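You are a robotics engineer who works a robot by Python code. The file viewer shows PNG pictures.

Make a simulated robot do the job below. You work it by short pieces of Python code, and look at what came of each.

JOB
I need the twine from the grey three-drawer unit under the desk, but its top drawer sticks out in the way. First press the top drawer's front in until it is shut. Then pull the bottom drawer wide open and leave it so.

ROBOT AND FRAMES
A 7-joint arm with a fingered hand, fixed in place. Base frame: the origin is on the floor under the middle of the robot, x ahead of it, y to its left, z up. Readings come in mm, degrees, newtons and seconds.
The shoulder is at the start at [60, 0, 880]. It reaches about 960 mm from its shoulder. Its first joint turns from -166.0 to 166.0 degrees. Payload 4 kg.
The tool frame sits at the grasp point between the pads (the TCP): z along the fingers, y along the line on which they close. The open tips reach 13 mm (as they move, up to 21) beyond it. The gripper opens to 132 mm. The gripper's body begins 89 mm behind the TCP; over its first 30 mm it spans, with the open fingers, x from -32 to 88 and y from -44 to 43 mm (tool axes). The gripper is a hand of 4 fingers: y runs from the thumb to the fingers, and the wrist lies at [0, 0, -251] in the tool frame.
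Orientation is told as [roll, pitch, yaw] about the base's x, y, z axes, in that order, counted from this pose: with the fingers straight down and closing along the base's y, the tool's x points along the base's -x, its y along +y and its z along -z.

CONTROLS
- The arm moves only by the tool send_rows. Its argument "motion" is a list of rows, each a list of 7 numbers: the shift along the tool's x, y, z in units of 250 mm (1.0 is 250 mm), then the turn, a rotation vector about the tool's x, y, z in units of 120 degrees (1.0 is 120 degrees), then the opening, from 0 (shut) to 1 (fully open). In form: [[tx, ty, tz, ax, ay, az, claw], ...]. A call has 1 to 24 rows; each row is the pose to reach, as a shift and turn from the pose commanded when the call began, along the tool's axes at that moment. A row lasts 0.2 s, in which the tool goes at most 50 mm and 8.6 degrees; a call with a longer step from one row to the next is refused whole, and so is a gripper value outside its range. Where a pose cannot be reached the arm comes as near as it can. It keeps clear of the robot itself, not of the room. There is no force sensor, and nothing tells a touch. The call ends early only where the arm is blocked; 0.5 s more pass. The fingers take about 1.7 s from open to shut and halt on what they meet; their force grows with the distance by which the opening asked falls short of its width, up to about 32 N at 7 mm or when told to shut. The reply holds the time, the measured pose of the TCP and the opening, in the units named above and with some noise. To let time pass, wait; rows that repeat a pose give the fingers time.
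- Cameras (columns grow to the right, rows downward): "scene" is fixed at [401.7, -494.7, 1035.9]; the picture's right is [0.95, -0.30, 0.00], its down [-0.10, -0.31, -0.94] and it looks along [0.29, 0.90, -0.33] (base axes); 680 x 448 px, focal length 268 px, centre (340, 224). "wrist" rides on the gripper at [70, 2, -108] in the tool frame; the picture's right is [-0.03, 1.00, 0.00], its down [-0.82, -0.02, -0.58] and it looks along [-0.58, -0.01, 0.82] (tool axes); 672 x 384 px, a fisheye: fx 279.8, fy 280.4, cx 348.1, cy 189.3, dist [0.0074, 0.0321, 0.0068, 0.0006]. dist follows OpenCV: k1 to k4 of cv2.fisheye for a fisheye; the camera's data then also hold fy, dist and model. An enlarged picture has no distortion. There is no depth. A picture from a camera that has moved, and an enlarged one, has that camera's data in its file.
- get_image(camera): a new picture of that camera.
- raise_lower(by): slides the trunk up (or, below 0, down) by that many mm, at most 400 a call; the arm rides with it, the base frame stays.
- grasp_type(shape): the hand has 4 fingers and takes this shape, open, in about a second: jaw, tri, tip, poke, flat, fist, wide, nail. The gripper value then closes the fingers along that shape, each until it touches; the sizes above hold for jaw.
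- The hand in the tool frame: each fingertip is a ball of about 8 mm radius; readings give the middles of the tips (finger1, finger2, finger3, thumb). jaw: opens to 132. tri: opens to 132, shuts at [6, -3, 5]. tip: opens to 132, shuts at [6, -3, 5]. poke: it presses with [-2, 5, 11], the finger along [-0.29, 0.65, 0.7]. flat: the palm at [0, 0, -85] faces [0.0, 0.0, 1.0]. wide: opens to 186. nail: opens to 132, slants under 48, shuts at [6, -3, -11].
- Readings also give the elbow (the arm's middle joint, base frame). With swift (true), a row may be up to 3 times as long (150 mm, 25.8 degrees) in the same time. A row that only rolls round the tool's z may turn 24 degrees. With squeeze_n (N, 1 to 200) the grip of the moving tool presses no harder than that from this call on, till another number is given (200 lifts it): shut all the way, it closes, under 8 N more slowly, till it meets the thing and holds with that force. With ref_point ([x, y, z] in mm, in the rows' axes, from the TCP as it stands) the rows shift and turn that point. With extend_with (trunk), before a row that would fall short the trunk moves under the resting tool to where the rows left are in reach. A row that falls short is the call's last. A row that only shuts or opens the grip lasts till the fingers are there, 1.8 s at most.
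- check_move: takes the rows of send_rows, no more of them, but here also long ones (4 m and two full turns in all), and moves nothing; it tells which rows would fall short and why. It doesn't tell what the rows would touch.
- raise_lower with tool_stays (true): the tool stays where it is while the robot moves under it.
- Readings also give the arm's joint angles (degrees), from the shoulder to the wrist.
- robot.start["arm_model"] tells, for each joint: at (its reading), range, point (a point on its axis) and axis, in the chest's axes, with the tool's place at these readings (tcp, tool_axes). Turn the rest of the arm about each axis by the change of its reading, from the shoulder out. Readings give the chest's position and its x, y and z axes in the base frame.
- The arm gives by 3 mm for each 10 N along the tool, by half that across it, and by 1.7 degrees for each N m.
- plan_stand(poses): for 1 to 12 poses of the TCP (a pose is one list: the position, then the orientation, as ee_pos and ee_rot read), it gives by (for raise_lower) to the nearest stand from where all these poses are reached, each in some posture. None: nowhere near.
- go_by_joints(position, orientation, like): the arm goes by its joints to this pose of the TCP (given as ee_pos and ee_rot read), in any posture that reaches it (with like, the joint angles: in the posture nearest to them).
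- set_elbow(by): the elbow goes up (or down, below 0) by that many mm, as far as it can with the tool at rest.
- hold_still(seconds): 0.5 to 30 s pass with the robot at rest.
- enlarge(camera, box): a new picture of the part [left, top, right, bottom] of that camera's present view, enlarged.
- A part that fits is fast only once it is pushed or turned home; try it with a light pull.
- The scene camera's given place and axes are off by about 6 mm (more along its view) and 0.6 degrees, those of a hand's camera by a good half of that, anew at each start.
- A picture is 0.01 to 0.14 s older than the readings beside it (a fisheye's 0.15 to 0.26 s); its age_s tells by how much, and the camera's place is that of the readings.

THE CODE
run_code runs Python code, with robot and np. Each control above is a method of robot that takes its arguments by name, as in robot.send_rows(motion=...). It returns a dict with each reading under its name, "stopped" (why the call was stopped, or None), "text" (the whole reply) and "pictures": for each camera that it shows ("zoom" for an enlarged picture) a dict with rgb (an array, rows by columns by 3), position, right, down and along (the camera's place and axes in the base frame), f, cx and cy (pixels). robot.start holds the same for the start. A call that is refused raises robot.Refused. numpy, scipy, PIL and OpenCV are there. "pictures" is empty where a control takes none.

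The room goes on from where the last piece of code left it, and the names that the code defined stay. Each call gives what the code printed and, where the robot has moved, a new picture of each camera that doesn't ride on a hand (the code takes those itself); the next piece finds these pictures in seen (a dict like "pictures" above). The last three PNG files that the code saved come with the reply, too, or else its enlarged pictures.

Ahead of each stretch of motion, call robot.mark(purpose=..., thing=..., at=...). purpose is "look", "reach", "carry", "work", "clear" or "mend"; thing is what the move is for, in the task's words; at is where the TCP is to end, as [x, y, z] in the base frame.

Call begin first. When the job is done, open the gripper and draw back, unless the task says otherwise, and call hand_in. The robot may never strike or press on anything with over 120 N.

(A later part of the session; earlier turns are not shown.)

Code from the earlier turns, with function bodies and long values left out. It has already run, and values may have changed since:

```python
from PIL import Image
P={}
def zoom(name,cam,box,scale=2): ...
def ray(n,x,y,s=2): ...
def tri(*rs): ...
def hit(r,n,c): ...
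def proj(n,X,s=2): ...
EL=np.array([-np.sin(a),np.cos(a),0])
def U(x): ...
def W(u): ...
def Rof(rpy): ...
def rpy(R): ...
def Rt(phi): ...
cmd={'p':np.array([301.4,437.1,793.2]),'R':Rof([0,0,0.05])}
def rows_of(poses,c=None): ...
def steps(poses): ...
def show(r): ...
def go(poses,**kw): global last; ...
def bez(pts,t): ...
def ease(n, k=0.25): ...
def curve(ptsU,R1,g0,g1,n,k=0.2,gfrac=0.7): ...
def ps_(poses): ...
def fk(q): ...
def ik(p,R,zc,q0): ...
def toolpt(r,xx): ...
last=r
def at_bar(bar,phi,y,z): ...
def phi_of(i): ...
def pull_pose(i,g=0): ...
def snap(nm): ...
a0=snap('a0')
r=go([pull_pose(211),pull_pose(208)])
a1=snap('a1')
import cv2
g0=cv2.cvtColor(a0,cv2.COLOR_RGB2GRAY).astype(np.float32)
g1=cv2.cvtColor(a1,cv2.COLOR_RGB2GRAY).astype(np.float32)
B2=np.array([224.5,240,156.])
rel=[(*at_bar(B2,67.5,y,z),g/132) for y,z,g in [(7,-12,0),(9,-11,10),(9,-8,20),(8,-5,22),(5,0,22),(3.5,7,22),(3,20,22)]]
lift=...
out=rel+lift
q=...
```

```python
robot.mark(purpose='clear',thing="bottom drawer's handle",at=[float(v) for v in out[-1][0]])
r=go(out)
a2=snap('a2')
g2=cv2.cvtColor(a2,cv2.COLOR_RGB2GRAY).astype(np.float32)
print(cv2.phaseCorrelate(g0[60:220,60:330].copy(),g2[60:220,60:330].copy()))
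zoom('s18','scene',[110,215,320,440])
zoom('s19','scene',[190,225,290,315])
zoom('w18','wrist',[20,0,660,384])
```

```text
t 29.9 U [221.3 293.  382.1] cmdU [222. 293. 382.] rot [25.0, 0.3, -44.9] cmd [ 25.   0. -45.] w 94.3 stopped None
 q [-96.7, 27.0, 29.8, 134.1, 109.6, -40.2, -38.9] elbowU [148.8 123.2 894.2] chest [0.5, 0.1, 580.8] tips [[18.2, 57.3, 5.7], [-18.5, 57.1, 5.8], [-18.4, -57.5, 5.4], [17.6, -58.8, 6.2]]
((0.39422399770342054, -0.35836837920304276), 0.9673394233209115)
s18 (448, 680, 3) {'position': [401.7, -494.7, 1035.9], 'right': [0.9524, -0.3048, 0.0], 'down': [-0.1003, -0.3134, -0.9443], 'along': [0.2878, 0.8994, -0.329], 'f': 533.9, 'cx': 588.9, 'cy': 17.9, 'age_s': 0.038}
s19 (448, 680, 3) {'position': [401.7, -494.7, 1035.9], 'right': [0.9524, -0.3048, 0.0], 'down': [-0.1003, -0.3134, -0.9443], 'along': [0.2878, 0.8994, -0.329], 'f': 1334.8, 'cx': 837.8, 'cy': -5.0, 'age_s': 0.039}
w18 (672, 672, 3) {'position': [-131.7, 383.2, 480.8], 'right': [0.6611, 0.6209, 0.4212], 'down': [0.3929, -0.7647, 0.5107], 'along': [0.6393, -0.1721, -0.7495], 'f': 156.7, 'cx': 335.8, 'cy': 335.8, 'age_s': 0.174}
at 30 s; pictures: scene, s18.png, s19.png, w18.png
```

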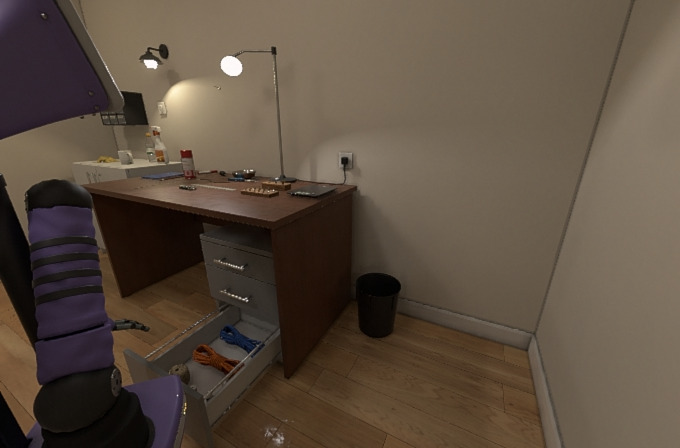

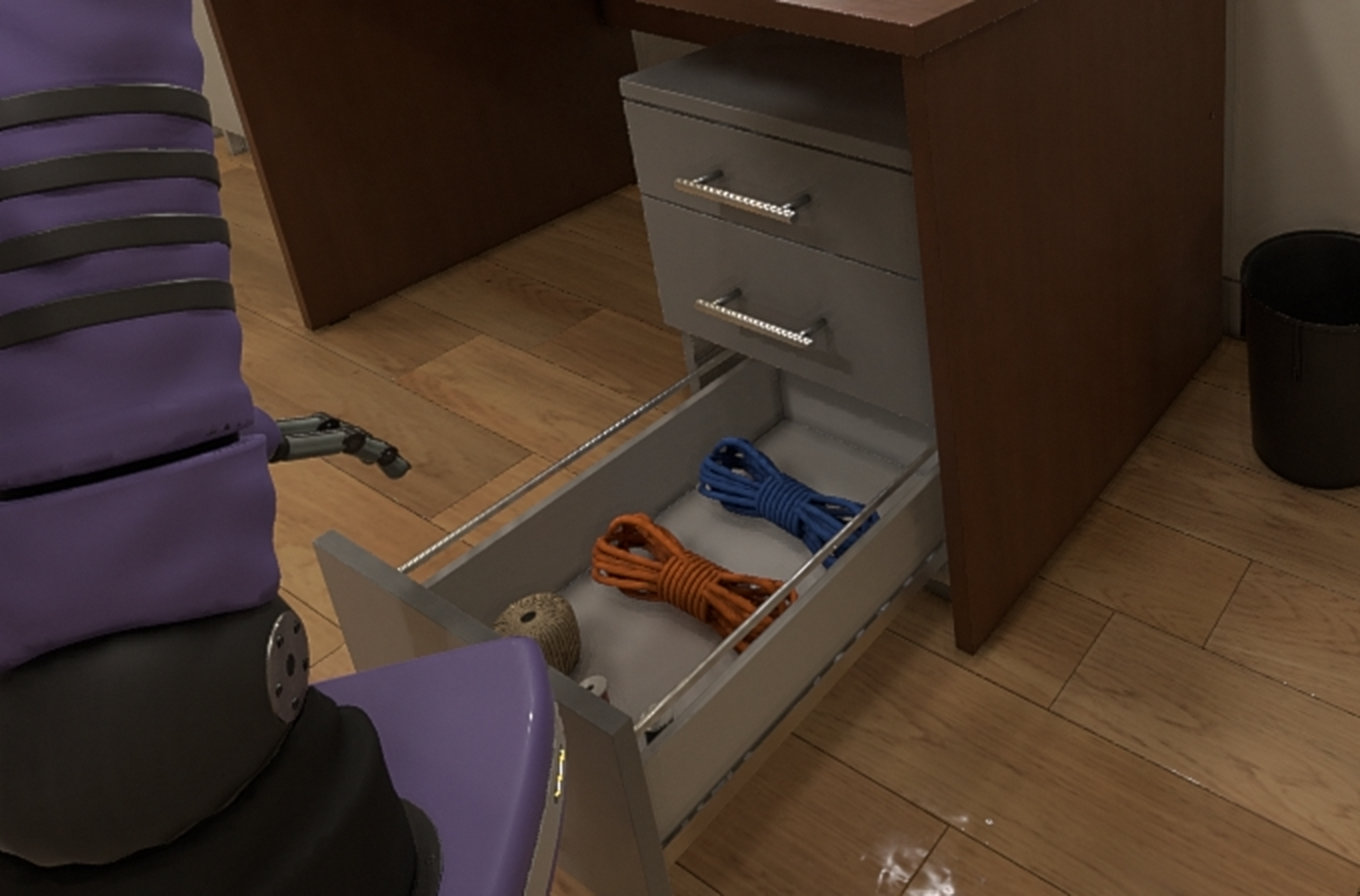

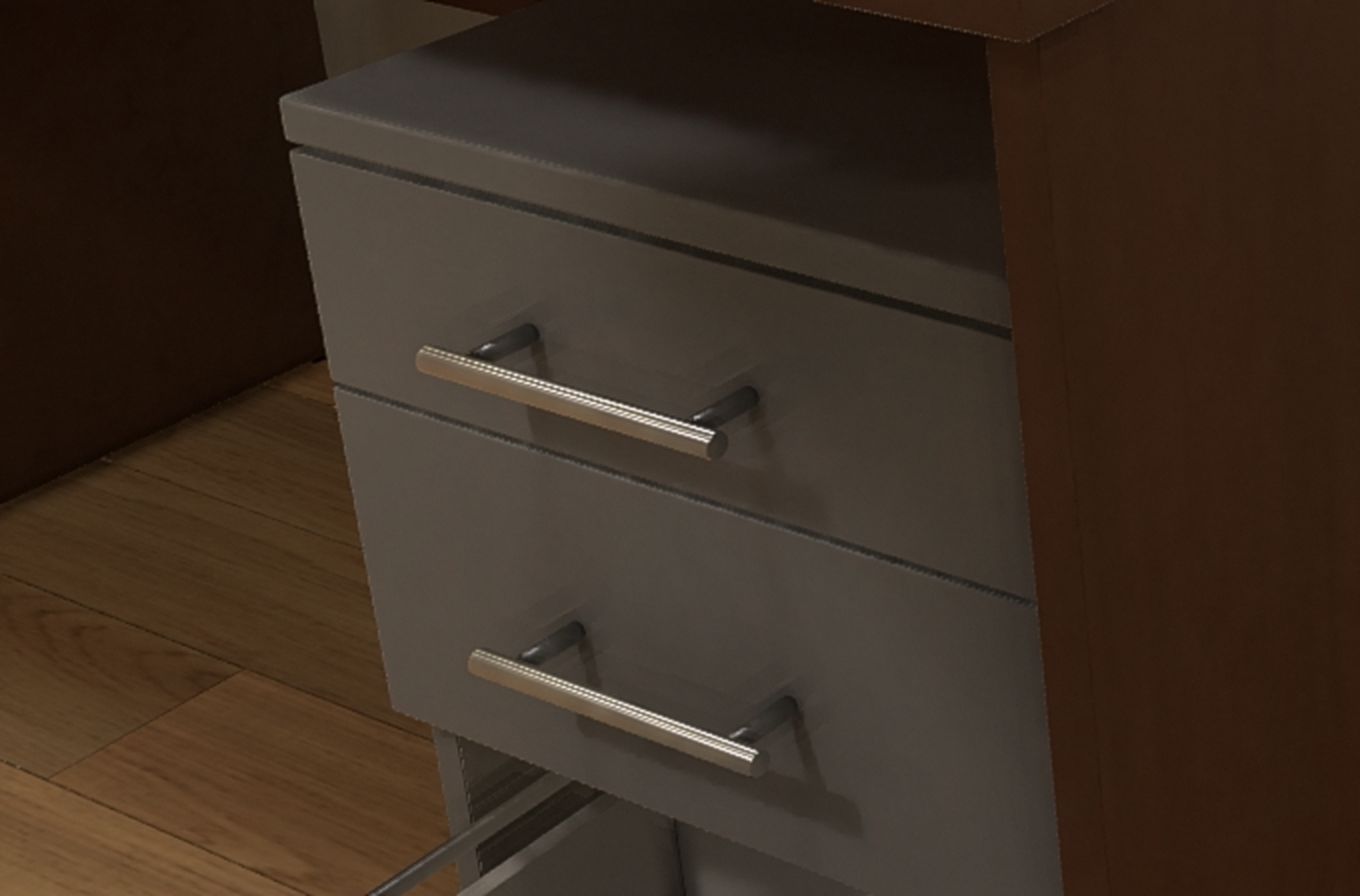

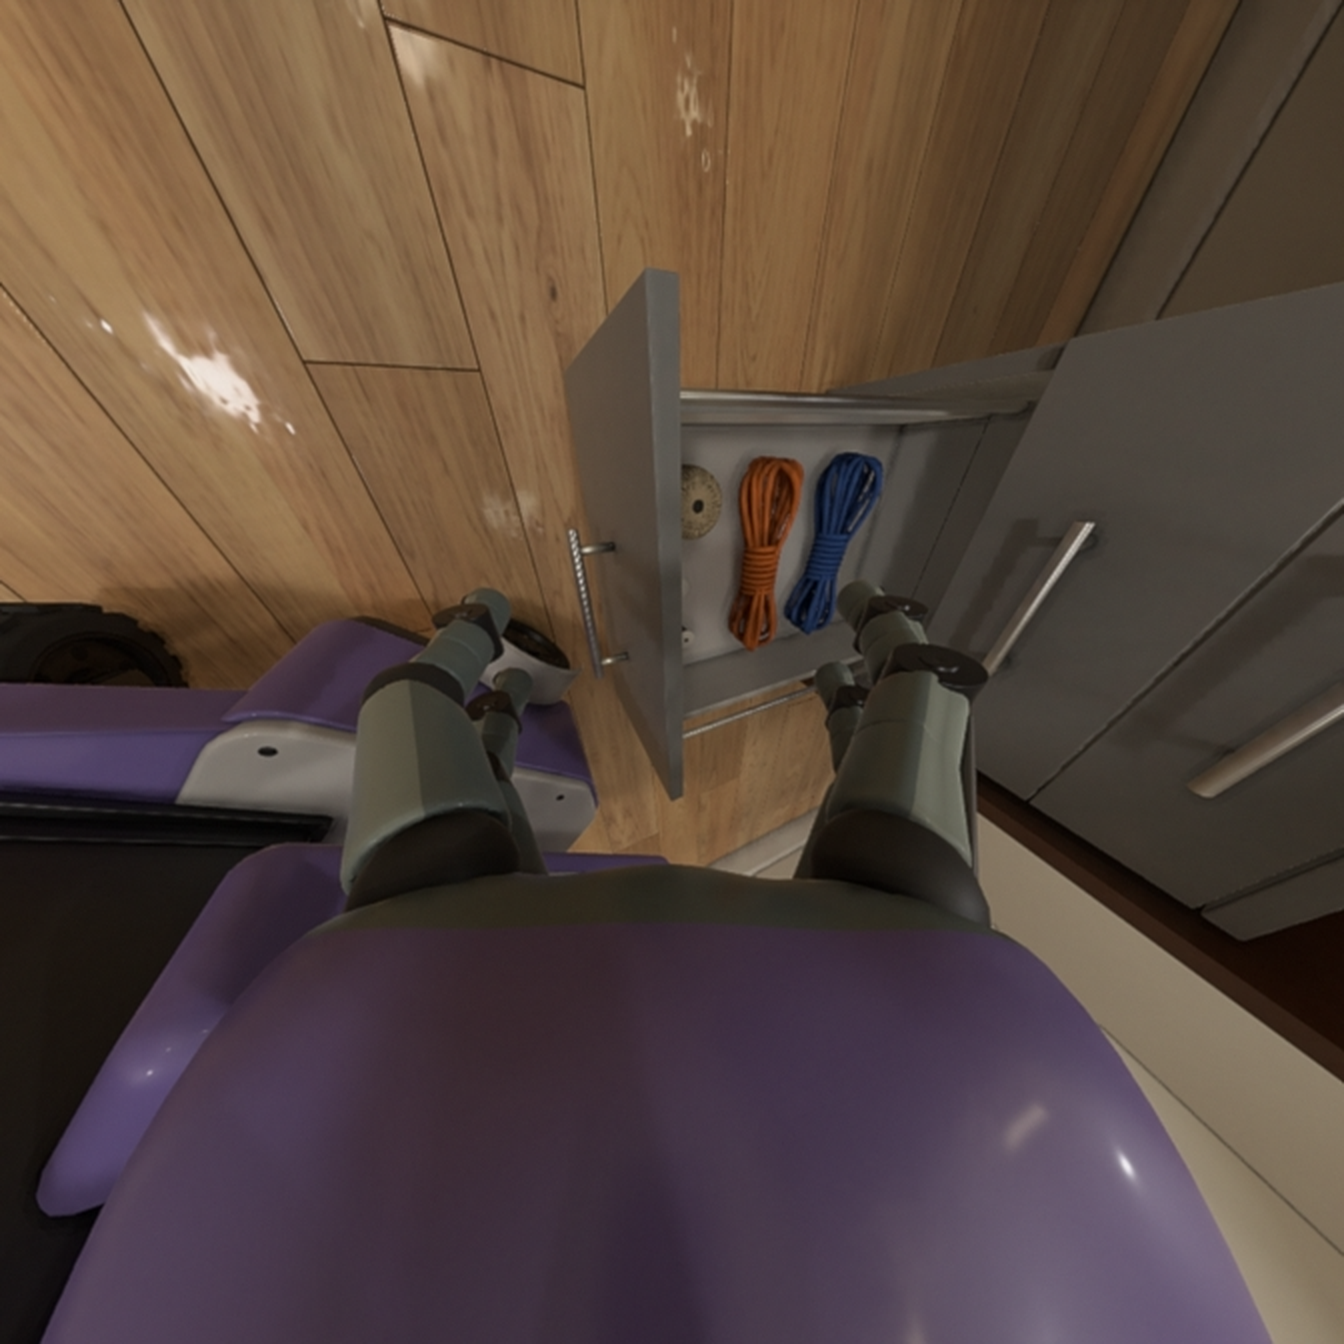

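Request:
hand_in()

```text
Handed in.
```

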